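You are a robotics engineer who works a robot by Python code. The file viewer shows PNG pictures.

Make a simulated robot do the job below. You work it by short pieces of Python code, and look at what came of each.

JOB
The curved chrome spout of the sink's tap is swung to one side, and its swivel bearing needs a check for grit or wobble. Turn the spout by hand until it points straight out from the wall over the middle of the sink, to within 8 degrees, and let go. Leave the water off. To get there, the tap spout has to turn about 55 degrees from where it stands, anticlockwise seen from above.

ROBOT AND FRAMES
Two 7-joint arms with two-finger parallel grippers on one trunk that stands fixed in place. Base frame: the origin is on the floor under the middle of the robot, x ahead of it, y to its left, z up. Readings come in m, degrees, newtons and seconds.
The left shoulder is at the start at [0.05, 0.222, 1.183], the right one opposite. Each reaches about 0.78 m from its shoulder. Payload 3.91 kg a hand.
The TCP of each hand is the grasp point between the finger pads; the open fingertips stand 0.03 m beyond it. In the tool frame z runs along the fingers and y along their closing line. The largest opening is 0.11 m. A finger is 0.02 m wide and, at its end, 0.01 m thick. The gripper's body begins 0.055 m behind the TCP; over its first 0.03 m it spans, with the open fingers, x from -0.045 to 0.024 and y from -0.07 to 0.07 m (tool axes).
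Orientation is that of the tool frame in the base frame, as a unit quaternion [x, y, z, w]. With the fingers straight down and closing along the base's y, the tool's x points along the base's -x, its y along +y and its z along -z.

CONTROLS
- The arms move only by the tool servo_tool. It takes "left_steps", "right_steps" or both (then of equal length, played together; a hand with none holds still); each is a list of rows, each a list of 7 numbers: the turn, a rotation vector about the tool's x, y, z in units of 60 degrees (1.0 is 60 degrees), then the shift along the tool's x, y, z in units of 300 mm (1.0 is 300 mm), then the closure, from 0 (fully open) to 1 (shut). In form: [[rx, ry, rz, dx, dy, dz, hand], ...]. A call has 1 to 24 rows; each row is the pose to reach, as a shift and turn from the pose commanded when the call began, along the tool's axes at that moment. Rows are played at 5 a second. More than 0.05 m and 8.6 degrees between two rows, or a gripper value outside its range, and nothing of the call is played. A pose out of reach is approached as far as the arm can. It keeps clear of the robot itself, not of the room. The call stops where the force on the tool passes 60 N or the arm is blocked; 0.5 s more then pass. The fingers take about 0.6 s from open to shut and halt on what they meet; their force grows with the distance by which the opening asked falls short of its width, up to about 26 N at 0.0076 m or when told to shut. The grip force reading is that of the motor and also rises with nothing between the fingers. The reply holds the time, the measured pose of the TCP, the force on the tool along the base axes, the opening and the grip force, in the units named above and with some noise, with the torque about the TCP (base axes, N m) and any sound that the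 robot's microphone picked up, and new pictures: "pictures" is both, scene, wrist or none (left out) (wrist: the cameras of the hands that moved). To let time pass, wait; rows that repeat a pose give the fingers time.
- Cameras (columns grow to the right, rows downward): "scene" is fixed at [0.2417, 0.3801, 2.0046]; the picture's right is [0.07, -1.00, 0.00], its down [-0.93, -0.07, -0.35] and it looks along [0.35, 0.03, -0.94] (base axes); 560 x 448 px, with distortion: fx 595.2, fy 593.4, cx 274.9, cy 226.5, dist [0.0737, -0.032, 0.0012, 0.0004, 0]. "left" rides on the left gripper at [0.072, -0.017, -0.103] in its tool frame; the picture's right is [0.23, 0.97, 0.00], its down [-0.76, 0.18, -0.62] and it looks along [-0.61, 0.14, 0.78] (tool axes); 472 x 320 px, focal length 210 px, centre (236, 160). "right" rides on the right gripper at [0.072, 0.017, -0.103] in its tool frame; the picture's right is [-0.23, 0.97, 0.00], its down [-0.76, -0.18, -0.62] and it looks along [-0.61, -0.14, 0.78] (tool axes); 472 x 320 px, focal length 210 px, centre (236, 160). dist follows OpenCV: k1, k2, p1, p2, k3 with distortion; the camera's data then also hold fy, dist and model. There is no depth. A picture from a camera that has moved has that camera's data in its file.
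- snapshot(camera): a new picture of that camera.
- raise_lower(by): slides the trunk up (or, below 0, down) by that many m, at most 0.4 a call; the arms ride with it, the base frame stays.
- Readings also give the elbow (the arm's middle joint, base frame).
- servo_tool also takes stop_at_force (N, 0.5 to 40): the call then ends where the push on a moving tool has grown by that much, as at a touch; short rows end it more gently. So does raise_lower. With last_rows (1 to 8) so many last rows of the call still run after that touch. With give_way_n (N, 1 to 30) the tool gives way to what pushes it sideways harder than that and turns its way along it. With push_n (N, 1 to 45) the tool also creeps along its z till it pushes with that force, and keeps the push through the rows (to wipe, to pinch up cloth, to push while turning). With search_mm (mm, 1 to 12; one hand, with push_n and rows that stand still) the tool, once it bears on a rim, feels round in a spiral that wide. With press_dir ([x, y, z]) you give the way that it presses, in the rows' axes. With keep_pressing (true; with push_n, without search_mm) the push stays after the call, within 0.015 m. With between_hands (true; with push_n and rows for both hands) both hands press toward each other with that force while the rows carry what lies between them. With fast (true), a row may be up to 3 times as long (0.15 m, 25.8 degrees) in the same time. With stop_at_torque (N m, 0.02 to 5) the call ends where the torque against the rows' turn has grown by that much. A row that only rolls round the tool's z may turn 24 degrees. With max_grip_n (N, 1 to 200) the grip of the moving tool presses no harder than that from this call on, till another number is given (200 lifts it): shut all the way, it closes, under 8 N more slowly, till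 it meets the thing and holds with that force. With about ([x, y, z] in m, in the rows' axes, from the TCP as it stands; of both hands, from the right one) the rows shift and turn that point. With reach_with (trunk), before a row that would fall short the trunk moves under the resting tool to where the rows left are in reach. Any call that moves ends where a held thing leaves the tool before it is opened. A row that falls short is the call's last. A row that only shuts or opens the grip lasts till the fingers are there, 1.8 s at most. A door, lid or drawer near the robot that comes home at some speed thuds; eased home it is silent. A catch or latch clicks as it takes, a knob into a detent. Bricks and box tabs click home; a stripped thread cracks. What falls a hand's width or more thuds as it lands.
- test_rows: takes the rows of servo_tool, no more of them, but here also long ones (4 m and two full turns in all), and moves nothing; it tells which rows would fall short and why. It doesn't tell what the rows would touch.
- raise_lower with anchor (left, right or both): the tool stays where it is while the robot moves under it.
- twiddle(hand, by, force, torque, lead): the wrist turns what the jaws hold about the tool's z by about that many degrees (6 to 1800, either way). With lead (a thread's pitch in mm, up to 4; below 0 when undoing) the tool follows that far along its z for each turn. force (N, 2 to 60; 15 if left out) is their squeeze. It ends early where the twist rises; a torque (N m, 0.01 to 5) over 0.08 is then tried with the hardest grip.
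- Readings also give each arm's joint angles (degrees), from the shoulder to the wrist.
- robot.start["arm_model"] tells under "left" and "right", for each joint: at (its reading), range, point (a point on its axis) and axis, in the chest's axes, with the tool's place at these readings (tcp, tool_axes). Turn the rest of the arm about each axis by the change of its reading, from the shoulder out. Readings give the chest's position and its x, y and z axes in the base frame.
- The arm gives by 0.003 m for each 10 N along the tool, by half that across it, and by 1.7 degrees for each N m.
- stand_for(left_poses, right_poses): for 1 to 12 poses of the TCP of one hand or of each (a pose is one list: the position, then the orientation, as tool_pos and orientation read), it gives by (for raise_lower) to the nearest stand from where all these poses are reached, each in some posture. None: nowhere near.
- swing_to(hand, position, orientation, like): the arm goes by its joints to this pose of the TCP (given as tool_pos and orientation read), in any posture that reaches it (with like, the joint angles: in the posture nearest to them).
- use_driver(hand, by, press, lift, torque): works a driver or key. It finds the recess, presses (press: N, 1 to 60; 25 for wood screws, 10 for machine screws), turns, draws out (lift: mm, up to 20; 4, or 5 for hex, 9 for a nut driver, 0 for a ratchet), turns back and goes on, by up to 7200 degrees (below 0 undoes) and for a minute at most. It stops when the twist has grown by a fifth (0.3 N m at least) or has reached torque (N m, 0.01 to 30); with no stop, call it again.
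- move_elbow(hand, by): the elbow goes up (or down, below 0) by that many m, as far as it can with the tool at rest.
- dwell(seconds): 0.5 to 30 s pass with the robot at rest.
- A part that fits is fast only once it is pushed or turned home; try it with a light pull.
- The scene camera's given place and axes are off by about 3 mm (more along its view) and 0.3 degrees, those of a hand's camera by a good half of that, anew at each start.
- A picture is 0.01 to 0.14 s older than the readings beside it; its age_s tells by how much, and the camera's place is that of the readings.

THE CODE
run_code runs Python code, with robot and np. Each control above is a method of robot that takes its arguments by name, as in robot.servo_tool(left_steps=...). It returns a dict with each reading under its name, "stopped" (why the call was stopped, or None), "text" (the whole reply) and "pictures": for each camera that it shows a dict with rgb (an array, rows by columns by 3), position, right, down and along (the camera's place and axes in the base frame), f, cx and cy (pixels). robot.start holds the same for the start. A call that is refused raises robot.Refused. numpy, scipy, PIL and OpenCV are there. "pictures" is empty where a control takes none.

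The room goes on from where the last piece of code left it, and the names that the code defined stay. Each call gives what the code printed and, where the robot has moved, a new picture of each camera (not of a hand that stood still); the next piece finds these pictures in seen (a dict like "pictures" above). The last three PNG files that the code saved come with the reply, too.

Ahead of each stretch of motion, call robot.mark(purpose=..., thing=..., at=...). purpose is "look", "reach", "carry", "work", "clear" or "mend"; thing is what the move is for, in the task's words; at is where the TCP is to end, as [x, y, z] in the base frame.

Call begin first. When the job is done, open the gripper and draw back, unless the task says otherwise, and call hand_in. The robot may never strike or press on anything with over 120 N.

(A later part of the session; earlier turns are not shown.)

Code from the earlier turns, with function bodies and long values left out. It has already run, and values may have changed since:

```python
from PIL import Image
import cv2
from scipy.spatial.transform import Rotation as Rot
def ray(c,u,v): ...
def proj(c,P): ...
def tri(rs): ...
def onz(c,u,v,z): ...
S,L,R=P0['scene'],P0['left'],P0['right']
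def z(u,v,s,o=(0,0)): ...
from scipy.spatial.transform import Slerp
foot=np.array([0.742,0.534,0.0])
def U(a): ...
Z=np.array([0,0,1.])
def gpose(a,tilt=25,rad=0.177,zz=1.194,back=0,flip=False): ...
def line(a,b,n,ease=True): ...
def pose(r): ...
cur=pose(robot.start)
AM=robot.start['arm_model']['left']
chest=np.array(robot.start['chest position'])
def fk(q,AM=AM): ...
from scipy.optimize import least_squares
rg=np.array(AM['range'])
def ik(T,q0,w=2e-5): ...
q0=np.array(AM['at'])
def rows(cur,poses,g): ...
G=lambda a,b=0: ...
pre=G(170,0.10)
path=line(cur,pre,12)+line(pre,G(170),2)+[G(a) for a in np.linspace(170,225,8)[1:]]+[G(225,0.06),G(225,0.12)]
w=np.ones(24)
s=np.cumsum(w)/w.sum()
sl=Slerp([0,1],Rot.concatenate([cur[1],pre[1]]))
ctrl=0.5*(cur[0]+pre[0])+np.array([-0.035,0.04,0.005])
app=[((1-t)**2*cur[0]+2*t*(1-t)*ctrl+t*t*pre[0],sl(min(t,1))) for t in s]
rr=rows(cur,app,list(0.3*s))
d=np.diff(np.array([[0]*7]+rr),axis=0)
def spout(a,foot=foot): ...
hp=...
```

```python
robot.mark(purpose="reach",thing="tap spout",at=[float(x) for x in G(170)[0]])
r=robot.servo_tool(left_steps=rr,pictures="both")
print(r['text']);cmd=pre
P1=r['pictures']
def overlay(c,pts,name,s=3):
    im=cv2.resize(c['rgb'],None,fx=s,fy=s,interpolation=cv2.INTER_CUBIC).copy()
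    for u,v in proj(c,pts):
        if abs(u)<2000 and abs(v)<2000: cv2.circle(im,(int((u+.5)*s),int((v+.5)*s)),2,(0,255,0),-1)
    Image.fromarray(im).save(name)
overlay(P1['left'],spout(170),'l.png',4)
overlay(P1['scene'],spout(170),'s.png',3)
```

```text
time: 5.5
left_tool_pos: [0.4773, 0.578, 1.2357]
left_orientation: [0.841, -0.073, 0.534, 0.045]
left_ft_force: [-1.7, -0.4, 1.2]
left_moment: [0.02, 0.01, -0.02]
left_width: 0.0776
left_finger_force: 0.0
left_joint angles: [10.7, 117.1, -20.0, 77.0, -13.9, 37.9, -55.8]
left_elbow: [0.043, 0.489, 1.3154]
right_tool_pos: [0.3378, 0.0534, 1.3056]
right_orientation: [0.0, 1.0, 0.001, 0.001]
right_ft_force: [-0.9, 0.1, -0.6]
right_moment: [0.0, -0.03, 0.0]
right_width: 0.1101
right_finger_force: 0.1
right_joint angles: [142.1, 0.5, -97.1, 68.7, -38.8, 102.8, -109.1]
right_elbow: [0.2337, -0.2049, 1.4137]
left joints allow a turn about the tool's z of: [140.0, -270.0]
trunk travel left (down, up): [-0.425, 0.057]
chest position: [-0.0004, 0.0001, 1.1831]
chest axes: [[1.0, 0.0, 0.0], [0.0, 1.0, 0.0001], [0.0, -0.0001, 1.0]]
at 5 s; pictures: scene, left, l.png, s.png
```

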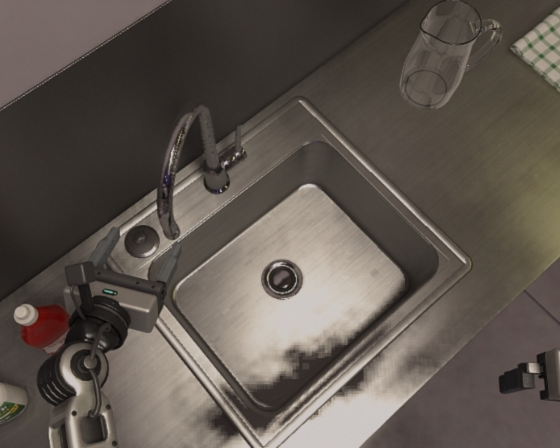

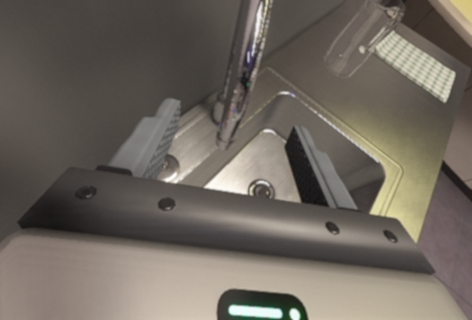

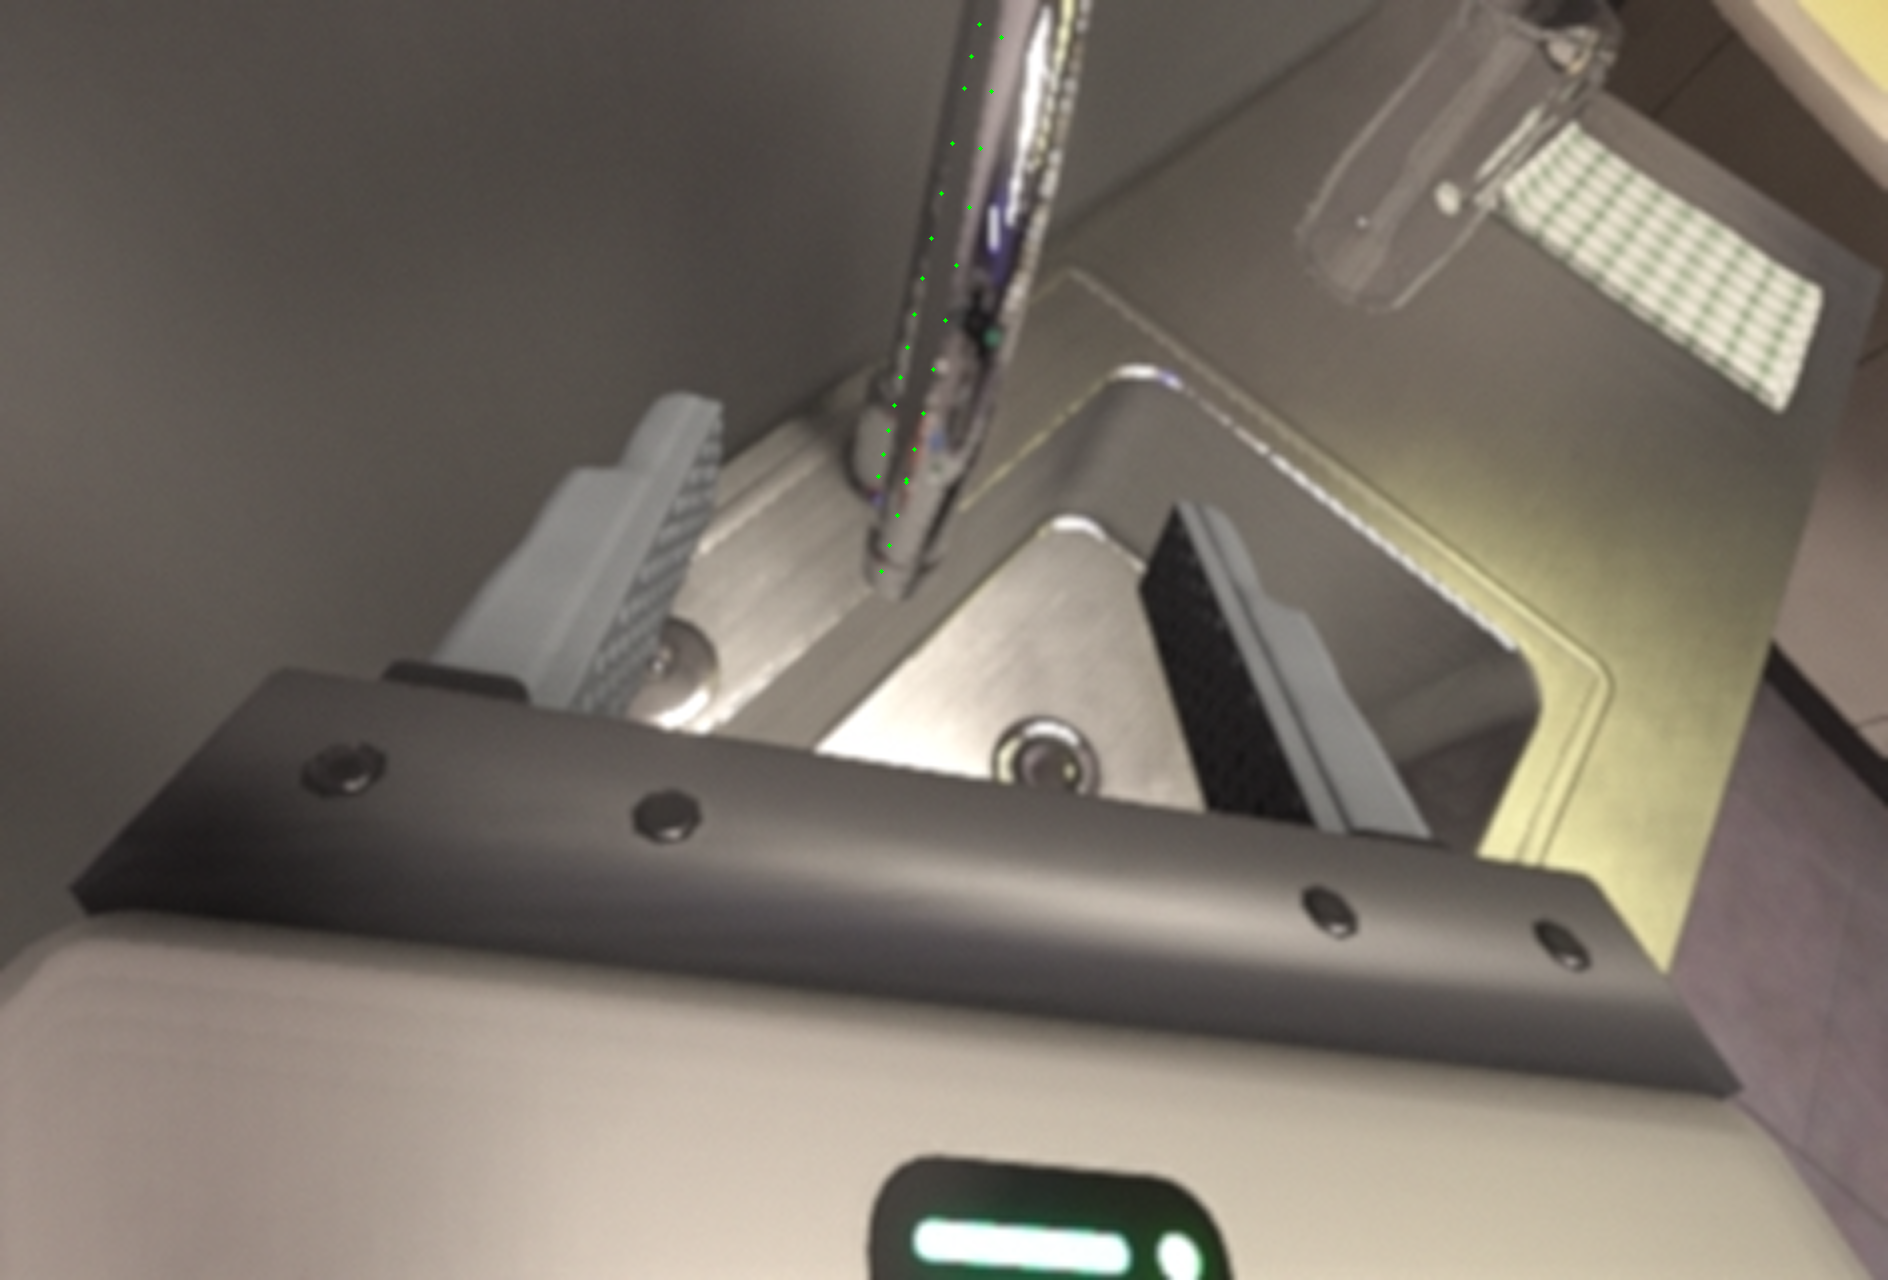

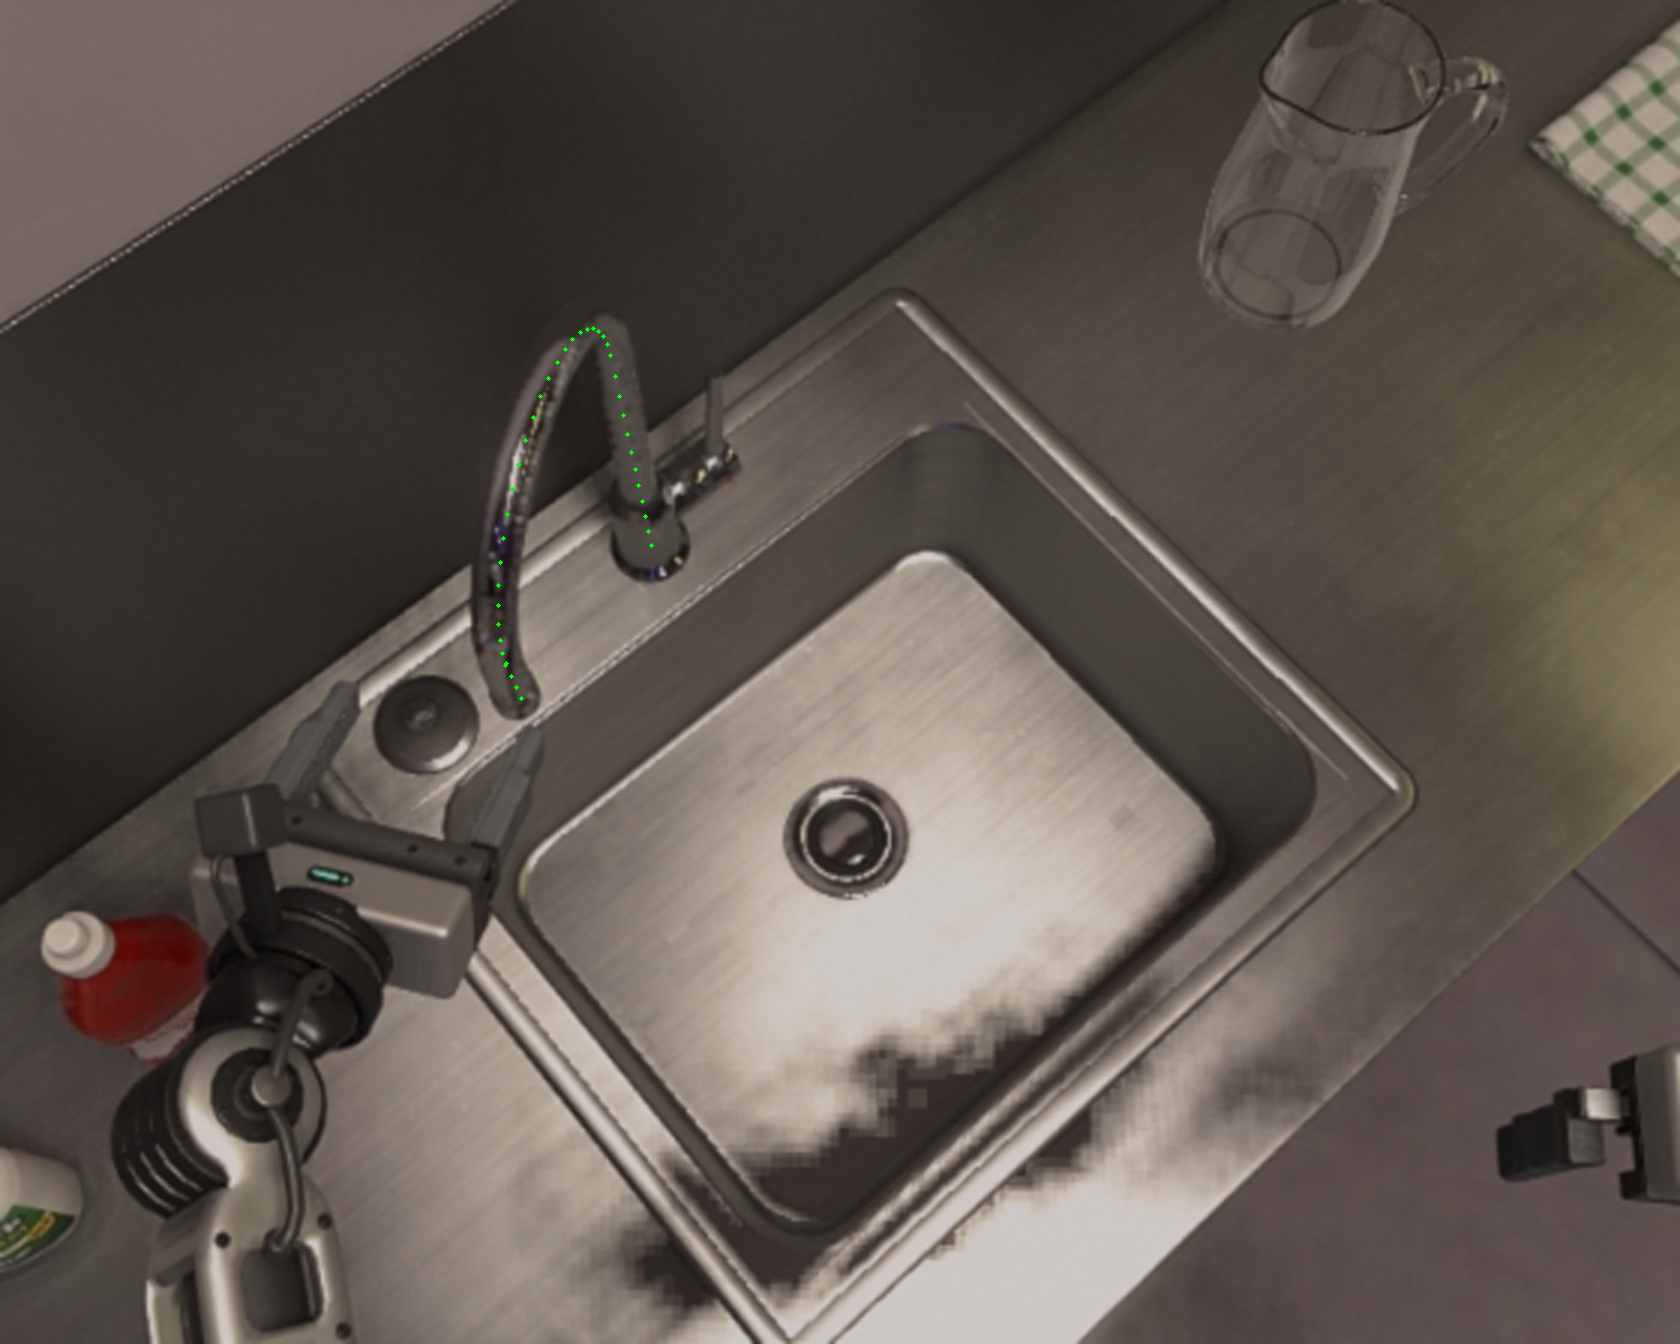

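```python
L1=P1['left']
a=L1['rgb'][0:170,180:310].astype(float)
a=np.clip((a/255)**0.8*255*1.15,0,255).astype(np.uint8)
Image.fromarray(a).resize((1040,1360),Image.BICUBIC).save('l2.png')
a=((S['rgb'].astype(float)+P1['scene']['rgb'])/2)[80:280,80:260]
a=np.clip((a/255)**0.6*255*1.15,0,255).astype(np.uint8)
Image.fromarray(a).resize((1260,1400),Image.BICUBIC).save('s2.png')
```

```text
at 5 s; pictures: l2.png, s2.png
```

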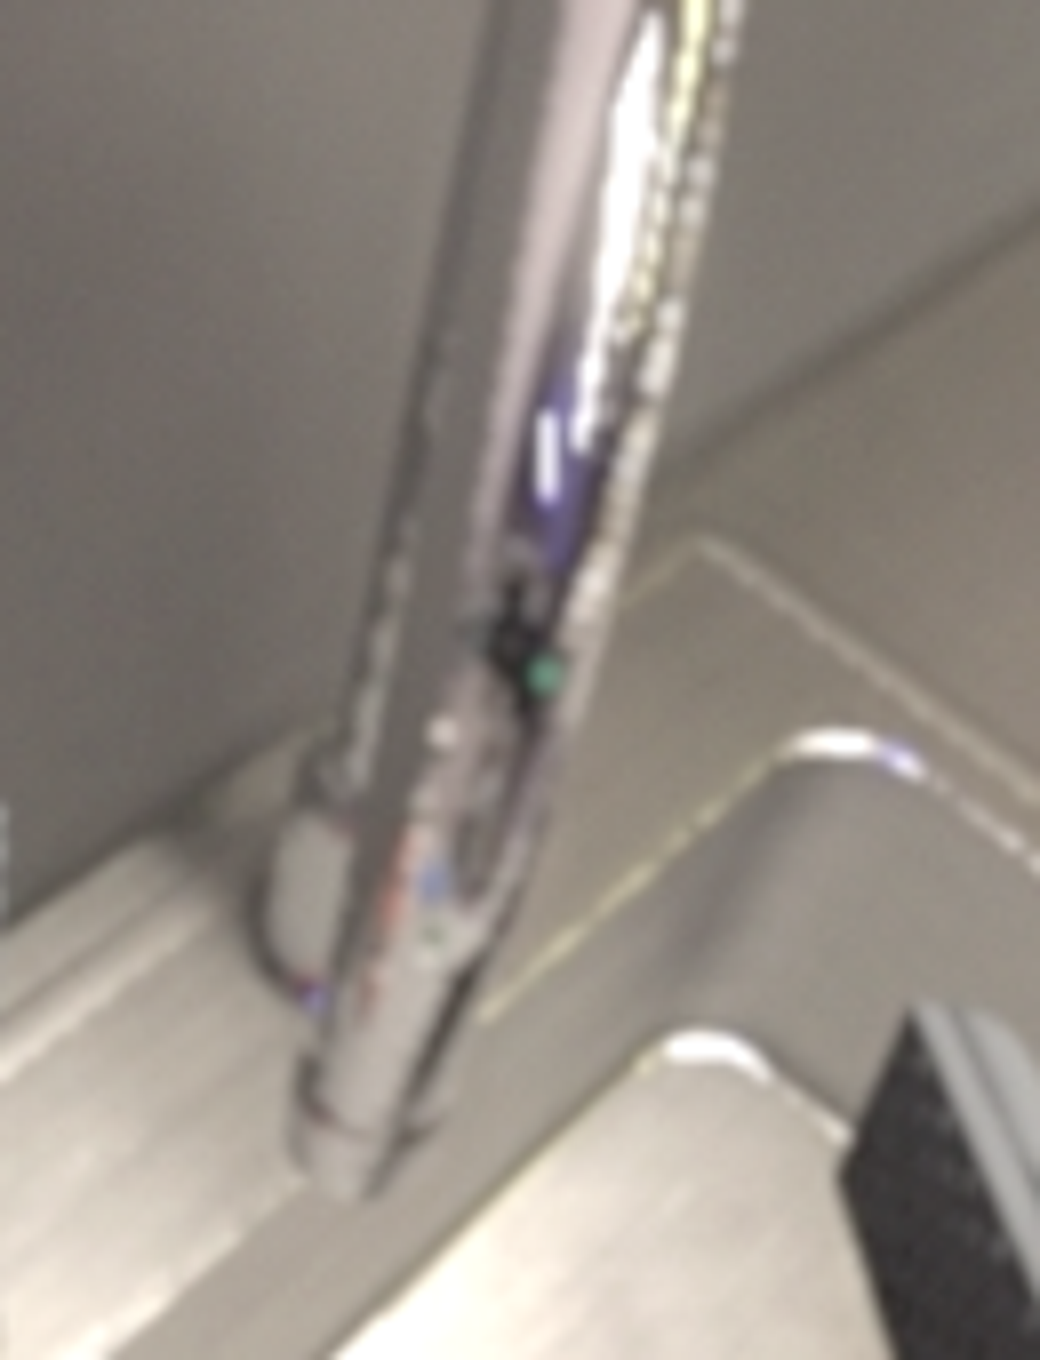

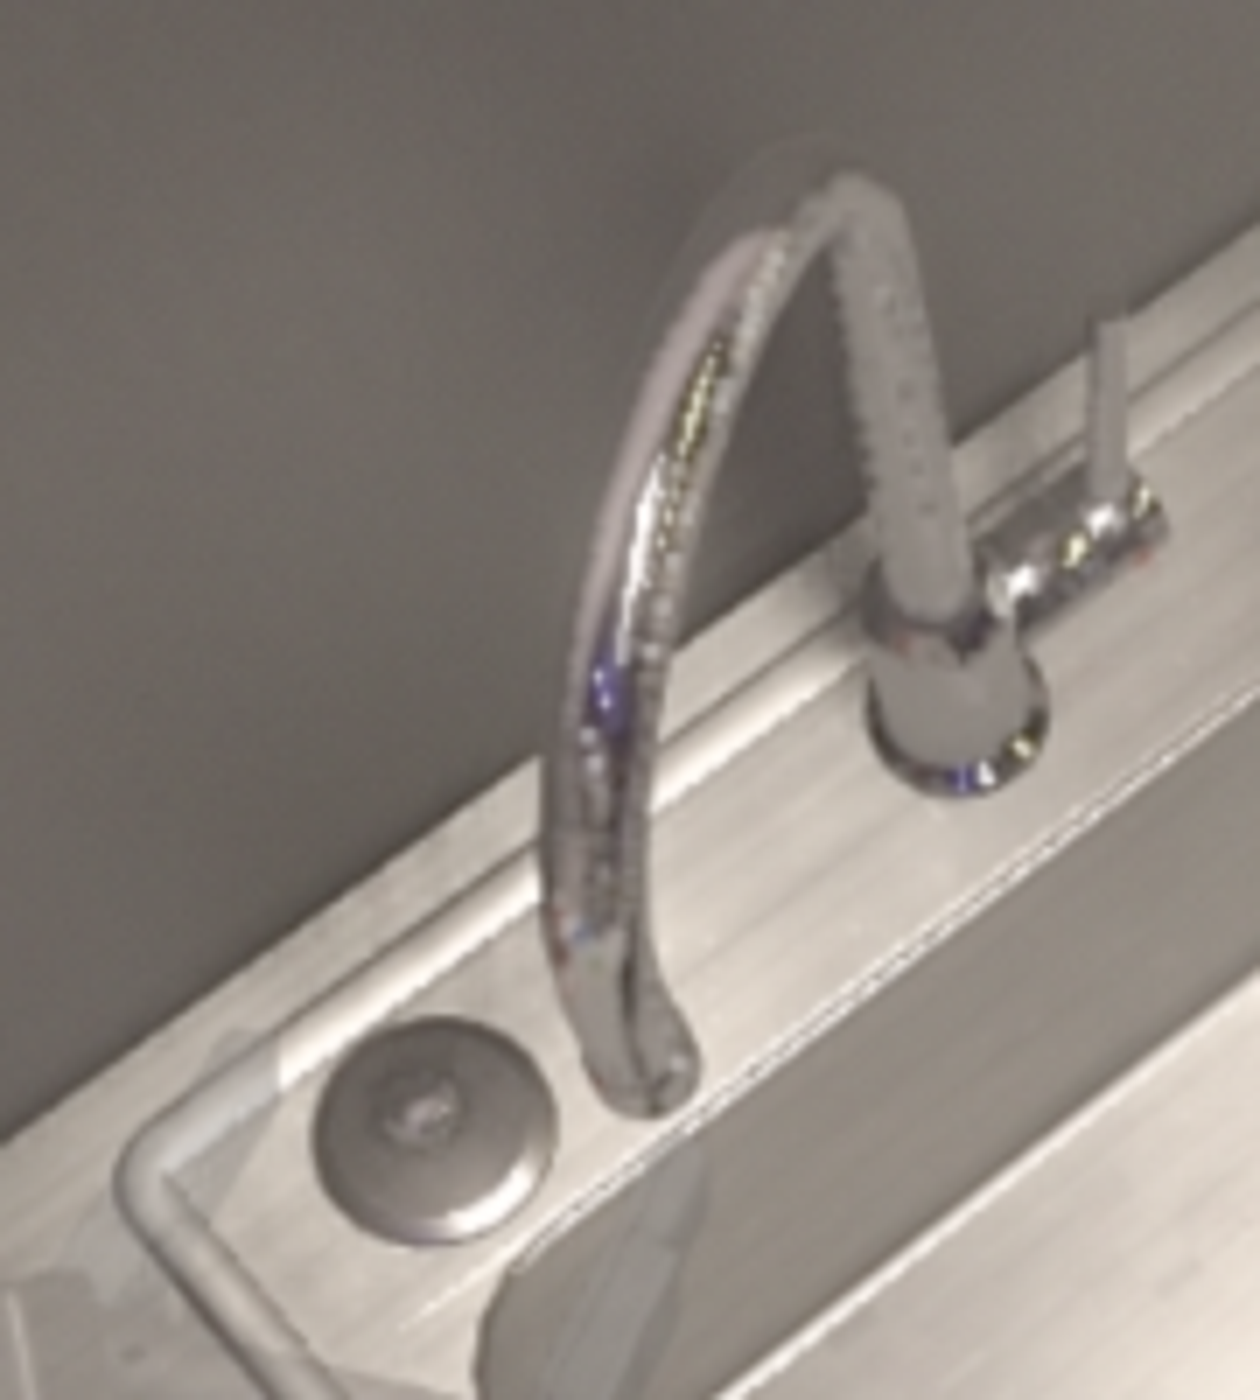

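```python
def adj(c,e,Rm=None):
    c=dict(c);dp=e[:3];dr=e[3:]
    if Rm is not None: dp=Rm.apply(dp);dr=Rm.apply(dr)
    r_=Rot.from_rotvec(dr);c['position']=c['position']+dp
    for k in('right','down','along'):c[k]=r_.apply(c[k])
    return c
RL0=Rot.from_quat(robot.start['left_orientation']);RL1=Rot.from_quat(r['left_orientation'])
def curve(m,n=120):
    fx,fy,a,Ra,h,zt=m[:6];f=np.array([fx,fy,0]);u=U(a)
    ris=np.array([f+Z*k for k in np.linspace(.95,h,n)])
    arc=[f+u*(Ra-Ra*np.cos(t))+Z*(h+Ra*np.sin(t)) for t in np.linspace(0,np.pi,n*2)]
    arc+=[f+u*2*Ra+Z*k for k in np.linspace(h,zt,n//3)]
    return ris,np.array(arc)
eL=[(490,20),(455,220),(415,430),(372,620),(335,950),(315,1050),(745,20),(712,220),(665,430),(612,620),(565,770),(505,930),(455,1050)]
eS=[(690,245),(640,370),(600,520),(565,680),(541,830),(552,950),(790,280),(735,390),(695,530),(668,680),(648,830),(655,950),(800,132)]
eSr=[(838,300),(870,480),(920,300),(955,480)]
eRr=[(1000,715),(1000,850),(850,720),(850,590)]
pts={'drain':{'S':z(846,838,3),'L':z(952,496,4),'R':z(1061,272,3),'L1':z(1046,768,4)},
 'c1':{'S':z(1417,795,3),'R':z(742,434,3),'L1':z(1616,680,4)},
 'c2':{'S':z(899,295,3),'L1':z(1073,268,4)},
 'plug':{'S':z(420,714,3),'L1':z(657,660,4)},
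 'cap':{'S':z(64,936,3),'L':z(1698,692,4)}}
names=list(pts)
def cams(x): return {'S':adj(S,x[8:14]),'L':adj(L,x[14:20],RL0),'L1':adj(L1,x[14:20],RL1),'R':adj(R,x[20:26])}
def dist(c,uv,C):
    o,d=ray(c,*uv);return np.min(np.linalg.norm(np.cross(C-o,d),axis=1))
def res(x):
    m=x[:8];C=cams(x);ris,arc=curve(m);o=[]
    o+=[(dist(C['L1'],z(*p,8,(180,0)),arc[110:])-m[6])/0.001 for p in eL]
    o+=[(dist(C['S'],z(*p,7,(80,80)),arc)-m[6])/0.001 for p in eS]
    o+=[(dist(C['S'],z(*p,7,(80,80)),ris)-m[6])/0.001 for p in eSr]
    o+=[(dist(C['R'],z(*p,10,(372,110)),ris)-m[6])/0.003 for p in eRr]
    f=np.array([m[0],m[1],m[7]])
    for k,uv,sg in [('S',z(957,712,7,(80,80)),.6),('L',z(462,485,10,(220,140)),1),('R',z(555,425,10,(372,110)),1),('L1',z(345,915,8,(180,0)),1.5)]:
        o+=list((proj(C[k],f)[0]-uv)/sg)
    for k,uv,sg in [('S',z(645,1065,7,(80,80)),1),('L',z(910,580,10,(220,140)),1.5),('L1',z(355,1140,8,(180,0)),2)]:
        o+=list((proj(C[k],arc[-1])[0]-uv)/sg)
    for i,nm in enumerate(names):
        for k,uv in pts[nm].items(): o+=list((proj(C[k],x[26+3*i:29+3*i])[0]-uv)/.7)
    o+=list(x[8:11]/.003)+list(x[11:14]/np.radians(.3))
    for j in(14,20): o+=list(x[j:j+3]/.002)+list(x[j+3:j+6]/np.radians(.2))
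    return np.array(o)
C0={'S':S,'L':L,'L1':L1,'R':R}
x0=np.r_[0.742,0.53,170,0.093,1.155,1.105,0.012,0.91,np.zeros(18),np.concatenate([tri([ray(C0[k],*uv) for k,uv in pts[n].items()])[0] for n in names])]
xs=np.ones(len(x0))*.01;xs[2]=3
sol=least_squares(res,x0,x_scale=xs,loss='soft_l1',diff_step=None)
x=sol.x;print(np.round(x[:8],4));print(np.round(x[8:26].reshape(3,6),4));print(np.round(x[26:].reshape(-1,3),3));print(np.round(sol.fun,1))
print('sd',np.round(np.sqrt(np.diag(np.linalg.inv(sol.jac.T@sol.jac)))[:8],4))
C=cams(x);m=x[:8]
cc=[onz(C['S'],*z(u,v,3),m[7]) for u,v in [(285,745),(897,283),(1425,795)]]
print(np.degrees(np.arctan2(*(cc[1]-cc[0])[1::-1])),np.degrees(np.arctan2(*(cc[2]-cc[1])[1::-1])), np.degrees(np.arctan2(x[27]-m[1],x[26]-m[0])))
```

```text
[7.372000e-01 5.270000e-01 1.698316e+02 9.430000e-02 1.170200e+00
 1.120000e+00 1.060000e-02 9.214000e-01]
[[-0.0012  0.0023  0.0008 -0.0083  0.0002  0.0009]
 [-0.0003  0.0028  0.0008 -0.0015 -0.0024  0.0031]
 [ 0.0001  0.0001  0.0003 -0.0006 -0.0014  0.0016]]
[[0.594 0.384 0.739]
 [0.602 0.024 0.914]
 [0.946 0.373 0.914]
 [0.594 0.653 0.95 ]
 [0.407 0.761 1.131]]
[ 3.2  2.9  2.9  3.6 -0.3 -0.7  0.6  1.3  1.4  1.   0.5 -0.4 -1.1 -0.2
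 -1.2 -2.2 -1.7  0.3 -0.4 -0.2 -1.2 -0.5  0.5 -0.1  0.1  0.2 -1.4  0.3
 -0.9 -0.3 -0.3  0.1  0.1 -0.   0.4 -1.5  0.3 -0.4  0.5 -1.1 -0.7  2.
  0.6  0.2 -0.3 -0.2  0.4 -0.9 -0.2  0.   0.3  0.4 -0.3  1.   0.   1.8
 -0.1 -0.2 -0.1  0.2  0.   0.5  0.3  0.3 -0.4 -0.5  0.5  1.  -0.6 -1.
 -0.   0.  -0.   0.  -0.4  0.8  0.3 -1.6  0.   0.2 -0.1  1.4  0.4 -0.4
 -0.7  0.9  0.1  0.   0.1 -0.2 -0.4  0.5]
sd [3.900e-03 1.600e-03 4.206e-01 1.500e-03 5.100e-03 5.600e-03 3.000e-04
 5.300e-03]
-44.50206339040861 -134.8511765737491 -134.93386088423037
at 5 s; pictures: none, as the robot has not moved
```

```python
eL=eL[4:]
eLr=[(490,20),(455,220),(415,430),(372,620)]
res0=res
def res(x):
    m=x[:8];C=cams(x);ris,arc=curve(m)
    return np.r_[[(dist(C['L1'],z(*p,8,(180,0)),np.r_[ris,arc[:60]])-m[6])/0.0015 for p in eLr],res0(x)]
sol=least_squares(res,x,x_scale=xs,loss='soft_l1')
x=sol.x;np.set_printoptions(suppress=True);print(np.round(x[:8],4));print(np.round(x[8:26].reshape(3,6),4));print(np.round(sol.fun,1))
print('sd',np.round(np.sqrt(np.diag(np.linalg.inv(sol.jac.T@sol.jac)))[:8],4))
C=cams(x);m=x[:8]
foot=np.array([m[0],m[1],0]);a0=m[2]
ph=np.radians(25);rad=m[3]*(1+np.cos(ph));zz=m[4]+m[3]*np.sin(ph)
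G=lambda a,b=0:gpose(a,25,rad,zz,back=b,flip=True)
print(G(a0)[0],G(225)[0],cmd[1].inv().apply(G(a0)[0]-cmd[0]))
path=line(cmd,G(a0),4)+[G(a) for a in np.linspace(a0,225,12)[1:]]+[G(225,0.06),G(225,0.12)]
print(robot.test_rows(left_steps=rows(cmd,path,0.3))['text'])
ris,arc=curve(m,20)
overlay(C['L1'],np.r_[ris,arc],'l.png',4)
```

```text
[  0.7387   0.5271 169.7725   0.0942   1.1686   1.1171   0.0103   0.9201]
[[-0.001   0.0021  0.0009 -0.0083 -0.0001  0.0011]
 [-0.0008  0.0009  0.0003 -0.0019 -0.0023  0.001 ]
 [ 0.0004 -0.0001  0.0002 -0.0011 -0.0016  0.001 ]]
[ 0.9  0.1 -0.4  0.   0.8  0.3  0.1  0.8  0.9  0.5  0.2 -0.7 -1.3  0.1
 -0.8 -1.9 -1.4  0.7  0.1  0.1 -0.9 -0.2  0.7  0.1  0.2  0.4 -1.1  0.6
 -0.7 -0.  -0.1  0.2  0.1  0.1  0.4 -1.7  0.3 -0.4  0.4 -1.2 -0.4  1.8
  0.8  0.  -0.4 -0.5  0.7 -1.  -0.2 -0.   0.4  0.3 -0.4  1.   0.1  1.4
 -0.  -0.1 -0.   0.2 -0.   0.4  0.2  0.3 -0.3 -0.4  0.5  1.  -0.5 -1.
 -0.1  0.2 -0.2  0.2 -0.3  0.7  0.3 -1.6 -0.   0.2 -0.4  0.5  0.1 -0.5
 -0.6  0.3  0.2 -0.   0.1 -0.3 -0.5  0.3]
sd [0.0035 0.0012 0.2916 0.0013 0.0044 0.0052 0.0003 0.005 ]
[0.56202516 0.5589595  1.2083711 ] [0.61176228 0.40011479 1.2083711 ] [0.01109124 0.00667199 0.08978034]
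every row is in reach
at 5 s; pictures: scene, l.png
```

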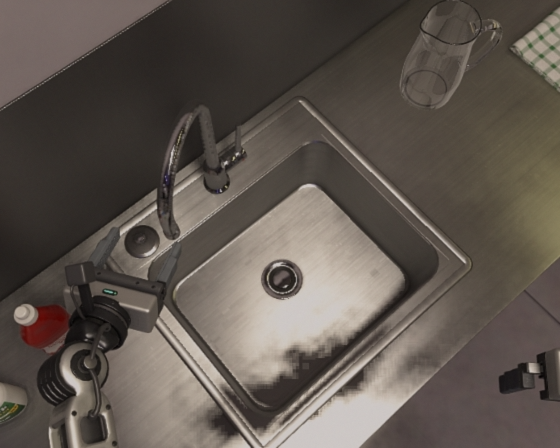

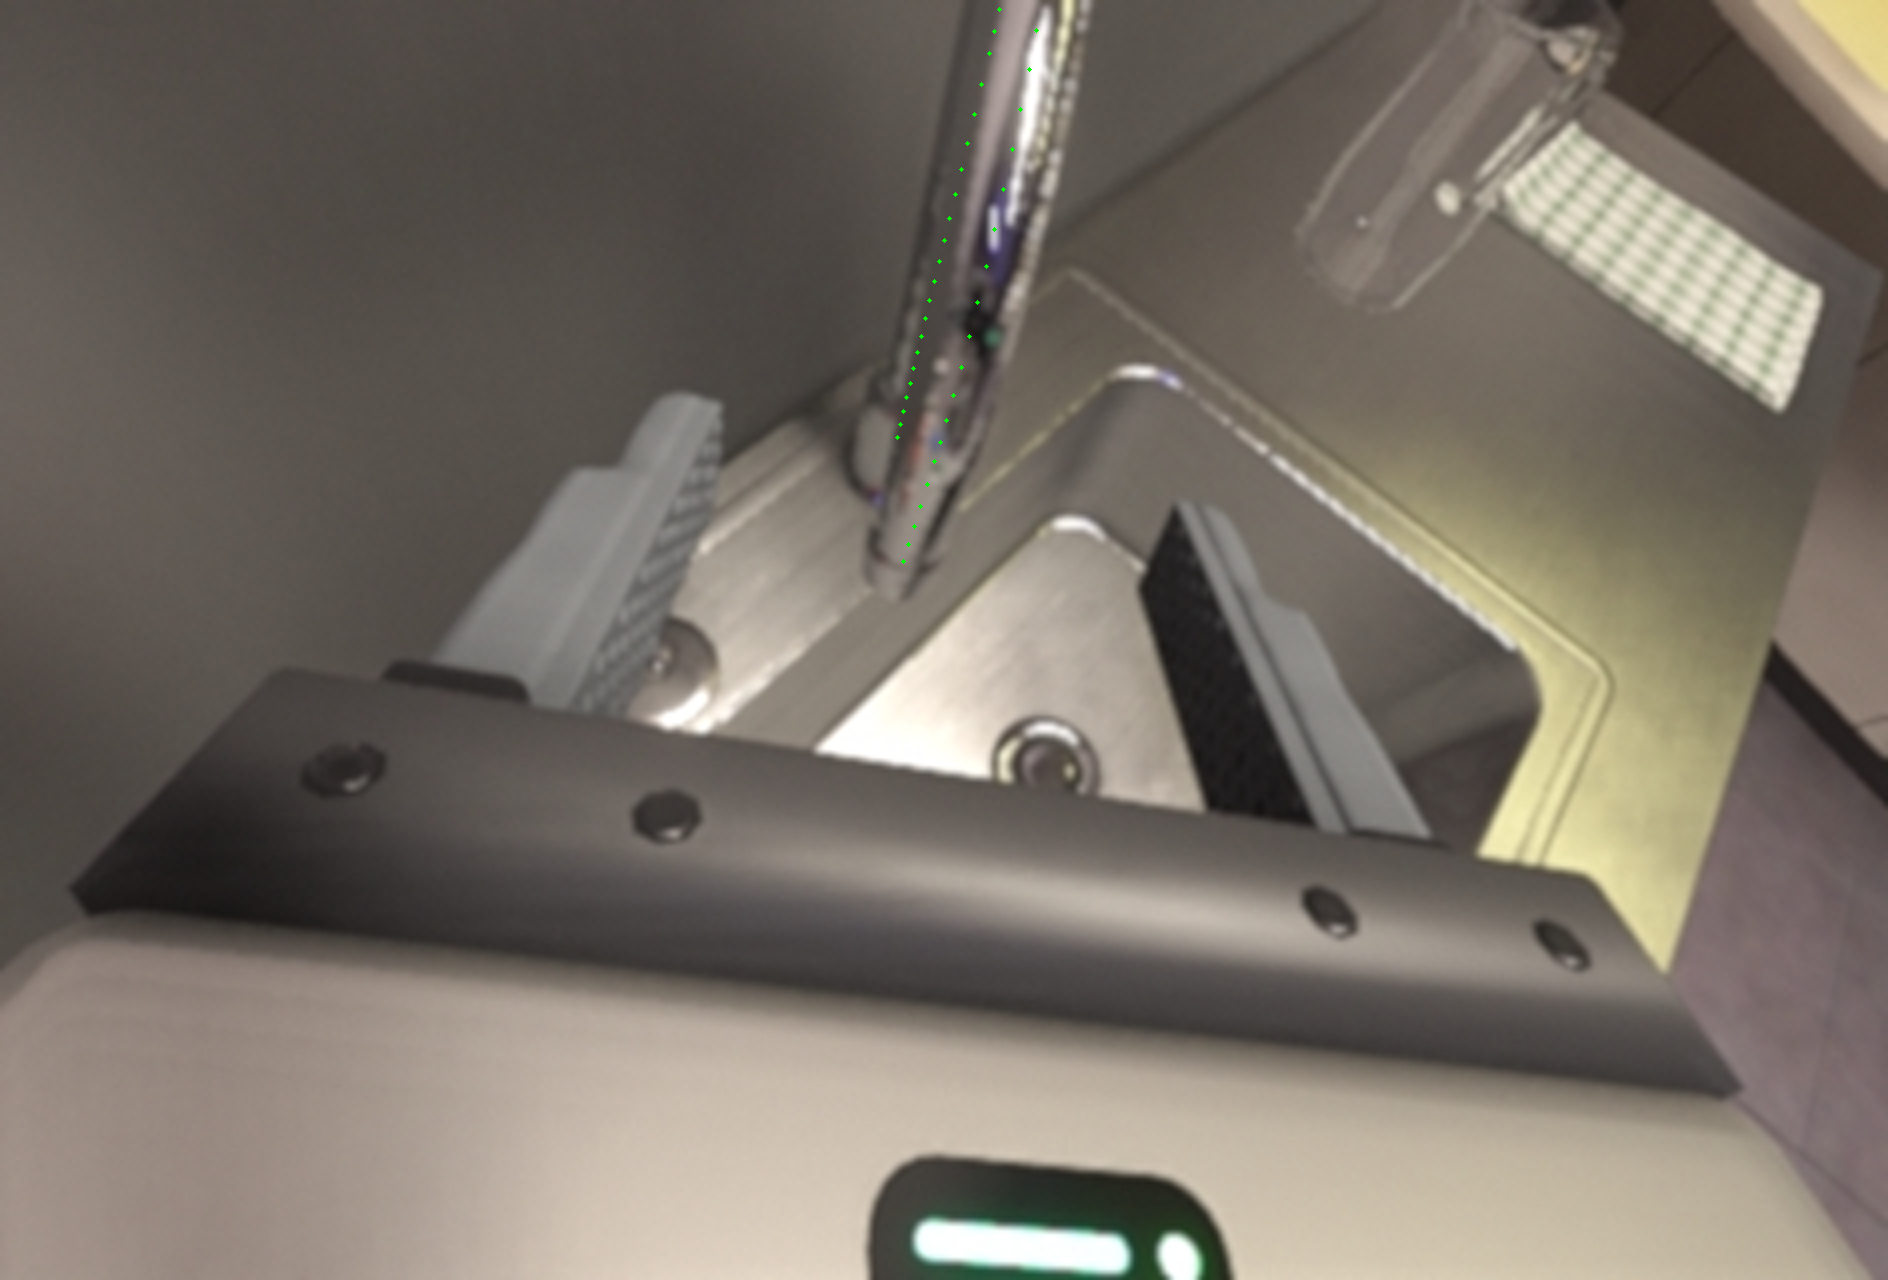

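```python
robot.mark(purpose="reach",thing="tap spout",at=[float(v) for v in G(a0)[0]])
path=line(cmd,G(a0),6)+[G(a0)]
r=robot.servo_tool(left_steps=rows(cmd,path,[.3,.33,.38,.44,.5,.56,1.0]),max_grip_n=12,pictures="both")
print(r['text']);cmd=G(a0)
```

```text
time: 8.7
left_tool_pos: [0.5612, 0.558, 1.2086]
left_orientation: [0.841, -0.074, 0.534, 0.048]
left_ft_force: [-0.2, 0.2, -1.0]
left_moment: [-0.05, 0.0, 0.03]
left_width: 0.0229
left_finger_force: 10.6
left_joint angles: [-23.4, 117.7, 7.7, 65.9, -9.3, 33.7, -57.6]
left_elbow: [0.1247, 0.484, 1.3033]
right_tool_pos: [0.3378, 0.0535, 1.3056]
right_orientation: [0.0, 1.0, 0.001, 0.001]
right_ft_force: [-0.2, 0.3, -0.3]
right_moment: [0.03, -0.01, 0.01]
right_width: 0.1101
right_finger_force: 0.0
right_joint angles: [142.1, 0.5, -97.1, 68.7, -38.8, 102.8, -109.1]
right_elbow: [0.2337, -0.2049, 1.4137]
left joints allow a turn about the tool's z of: [130.0, -270.0]
trunk travel left (down, up): [-0.425, 0.057]
chest position: [-0.0004, 0.0002, 1.1831]
chest axes: [[1.0, 0.0, 0.0], [0.0, 1.0, 0.0], [0.0, 0.0, 1.0]]
at 9 s; pictures: scene, left
```

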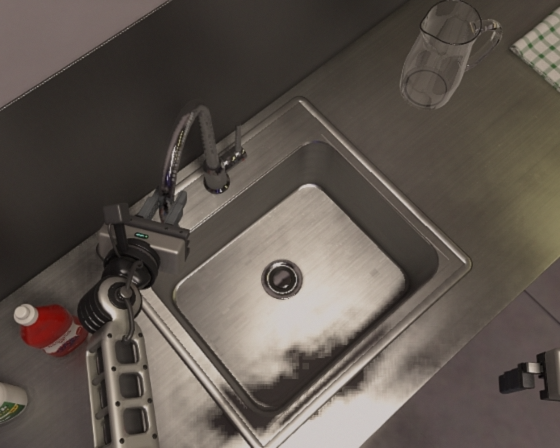

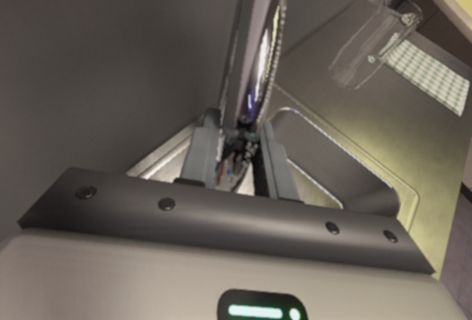

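```python
aT=225.2
w=np.ones(16);w[:2]=[.5,.8];w[-2:]=[.8,.5];s=np.cumsum(w)/w.sum()
path=[G(a0+(aT-a0)*t) for t in s]
rr=rows(cmd,path,1.0)
t=robot.test_rows(left_steps=rr)['text'];print(t)
if 'every row' in t:
    robot.mark(purpose="work",thing="tap spout",at=[float(v) for v in G(aT)[0]])
    r=robot.servo_tool(left_steps=rr,stop_at_force=20,pictures="both")
    print(r['stopped']);print(r['text'])
    p,Rr=pose(r);print('angle',np.degrees(np.arctan2(*(p-foot)[1::-1]))%360,np.linalg.norm((p-foot)[:2]))
    mm=m.copy();mm[2]=225;ris,arc=curve(mm,12)
    overlay(adj(r['pictures']['scene'],x[8:14]),np.r_[ris,arc],'s.png',3)
```

```text
every row is in reach
None
time: 17.5
left_tool_pos: [0.6118, 0.4013, 1.2087]
left_orientation: [0.779, 0.324, 0.495, -0.208]
left_ft_force: [4.1, 2.3, 1.3]
left_moment: [0.02, 0.04, 0.04]
left_width: 0.0228
left_finger_force: 13.3
left_joint angles: [-50.3, 137.9, 49.2, 85.6, -126.7, 74.2, 91.5]
left_elbow: [0.234, 0.4105, 1.318]
right_tool_pos: [0.338, 0.0538, 1.3056]
right_orientation: [0.0, 1.0, 0.001, 0.001]
right_ft_force: [0.6, -0.3, -0.2]
right_moment: [-0.01, 0.05, -0.01]
right_width: 0.1101
right_finger_force: 0.0
right_joint angles: [142.1, 0.5, -97.1, 68.8, -38.8, 102.7, -109.0]
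right_elbow: [0.2337, -0.2049, 1.4137]
left joints allow a turn about the tool's z of: [270.0, -90.0]
trunk travel left (down, up): [-0.425, 0.057]
chest position: [-0.0002, 0.0005, 1.1834]
chest axes: [[1.0, 0.0, -0.0002], [0.0, 1.0, -0.0003], [0.0002, 0.0003, 1.0]]
angle 224.73983193710652 0.1786909854914424
at 18 s; pictures: scene, left, s.png
```

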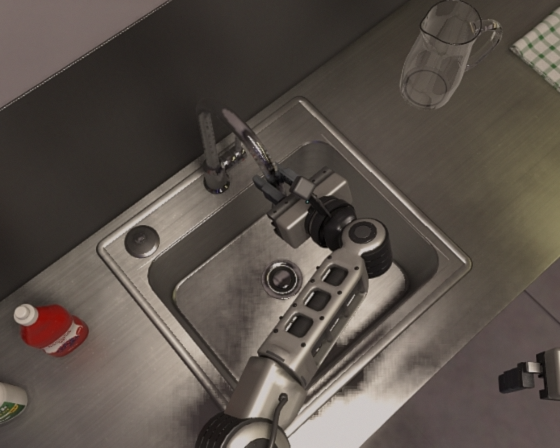

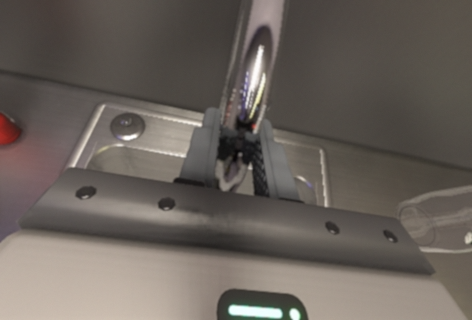

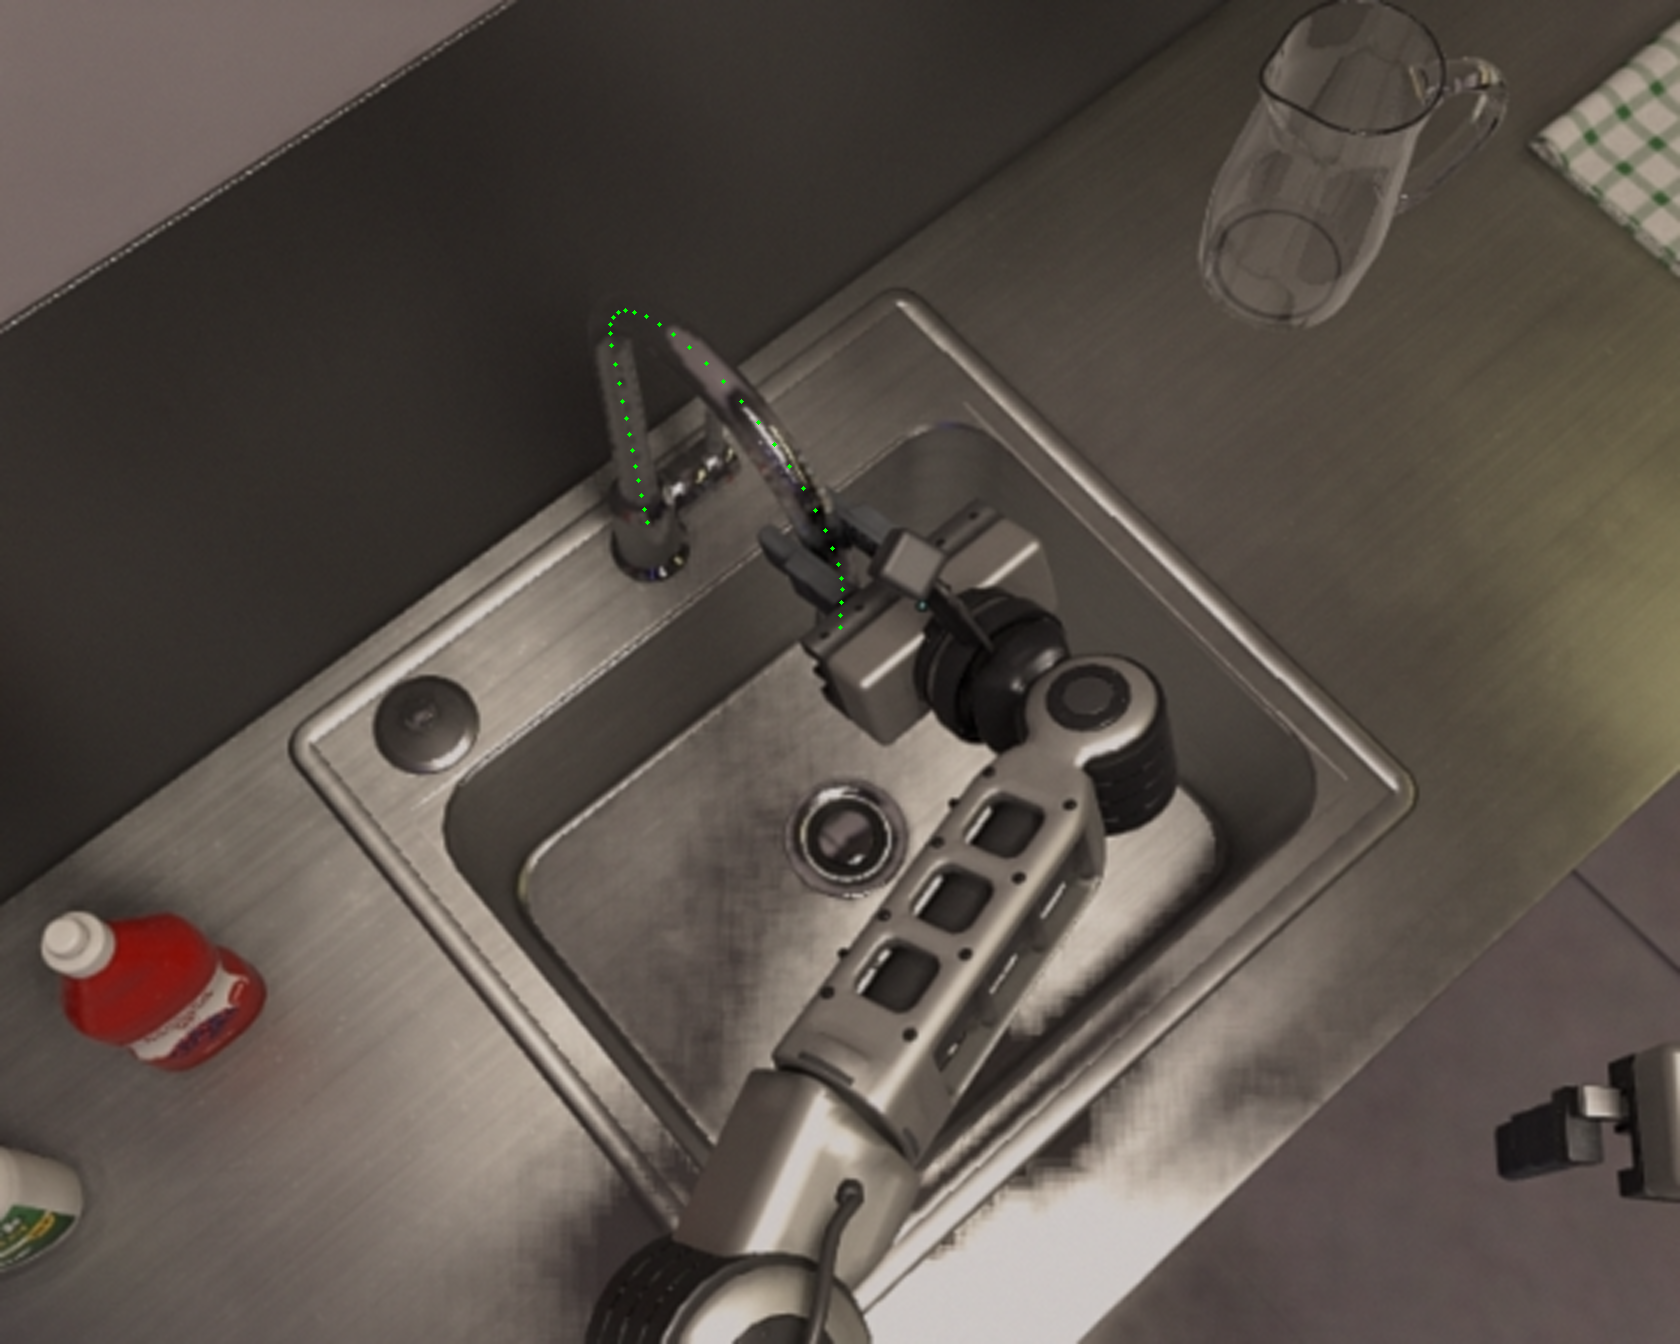

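```python
cmd=G(aT)
bs=[0.0,0.004,0.022,0.048,0.075,0.10,0.12,0.13]
ya=[0,0,0,0,-5,-11,-17,-21]
sh=[0,0,0,0,.002,.007,.013,.018]
path=[(G(aT,b)[0]+U(135)*k,Rot.from_euler('z',y,degrees=True)*cmd[1]) for b,y,k in zip(bs,ya,sh)]
rr=rows(cmd,path,[.5,.3,.1,0,0,0,0,0])
t=robot.test_rows(left_steps=rr)['text'];print(t)
if 'every row' in t:
    robot.mark(purpose="clear",thing="tap spout",at=[float(v) for v in path[-1][0]])
    r=robot.servo_tool(left_steps=rr,pictures="both")
    print(r['text'])
    S2=adj(r['pictures']['scene'],x[8:14]);L2=adj(r['pictures']['left'],x[14:20],pose(r)[1])
    allp=[]
    for a in (217,225,233):
        mm=m.copy();mm[2]=a;allp.append(curve(mm,12)[1])
    overlay(S2,np.concatenate(allp),'s.png',3);overlay(L2,np.concatenate(allp),'l.png',3)
```

```text
every row is in reach
time: 20.4
left_tool_pos: [0.515, 0.3275, 1.2612]
left_orientation: [0.825, 0.177, 0.525, -0.113]
left_ft_force: [-0.7, -0.1, 0.3]
left_moment: [0.0, 0.03, 0.02]
left_width: 0.11
left_finger_force: 0.0
left_joint angles: [-32.7, 123.3, 53.3, 114.8, -122.1, 75.4, 81.3]
left_elbow: [0.156, 0.4634, 1.3295]
right_tool_pos: [0.3381, 0.0533, 1.3055]
right_orientation: [0.0, 1.0, 0.001, 0.0]
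right_ft_force: [0.3, 1.2, -0.3]
right_moment: [-0.02, 0.02, 0.02]
right_width: 0.1101
right_finger_force: 0.1
right_joint angles: [142.1, 0.6, -97.1, 68.8, -38.8, 102.7, -109.0]
right_elbow: [0.2337, -0.2049, 1.4137]
left joints allow a turn about the tool's z of: [260.0, -100.0]
trunk travel left (down, up): [-0.425, 0.058]
chest position: [-0.0002, 0.0001, 1.1837]
chest axes: [[1.0, 0.0, -0.0002], [0.0, 1.0, 0.0001], [0.0002, -0.0001, 1.0]]
at 20 s; pictures: scene, left, s.png, l.png
```

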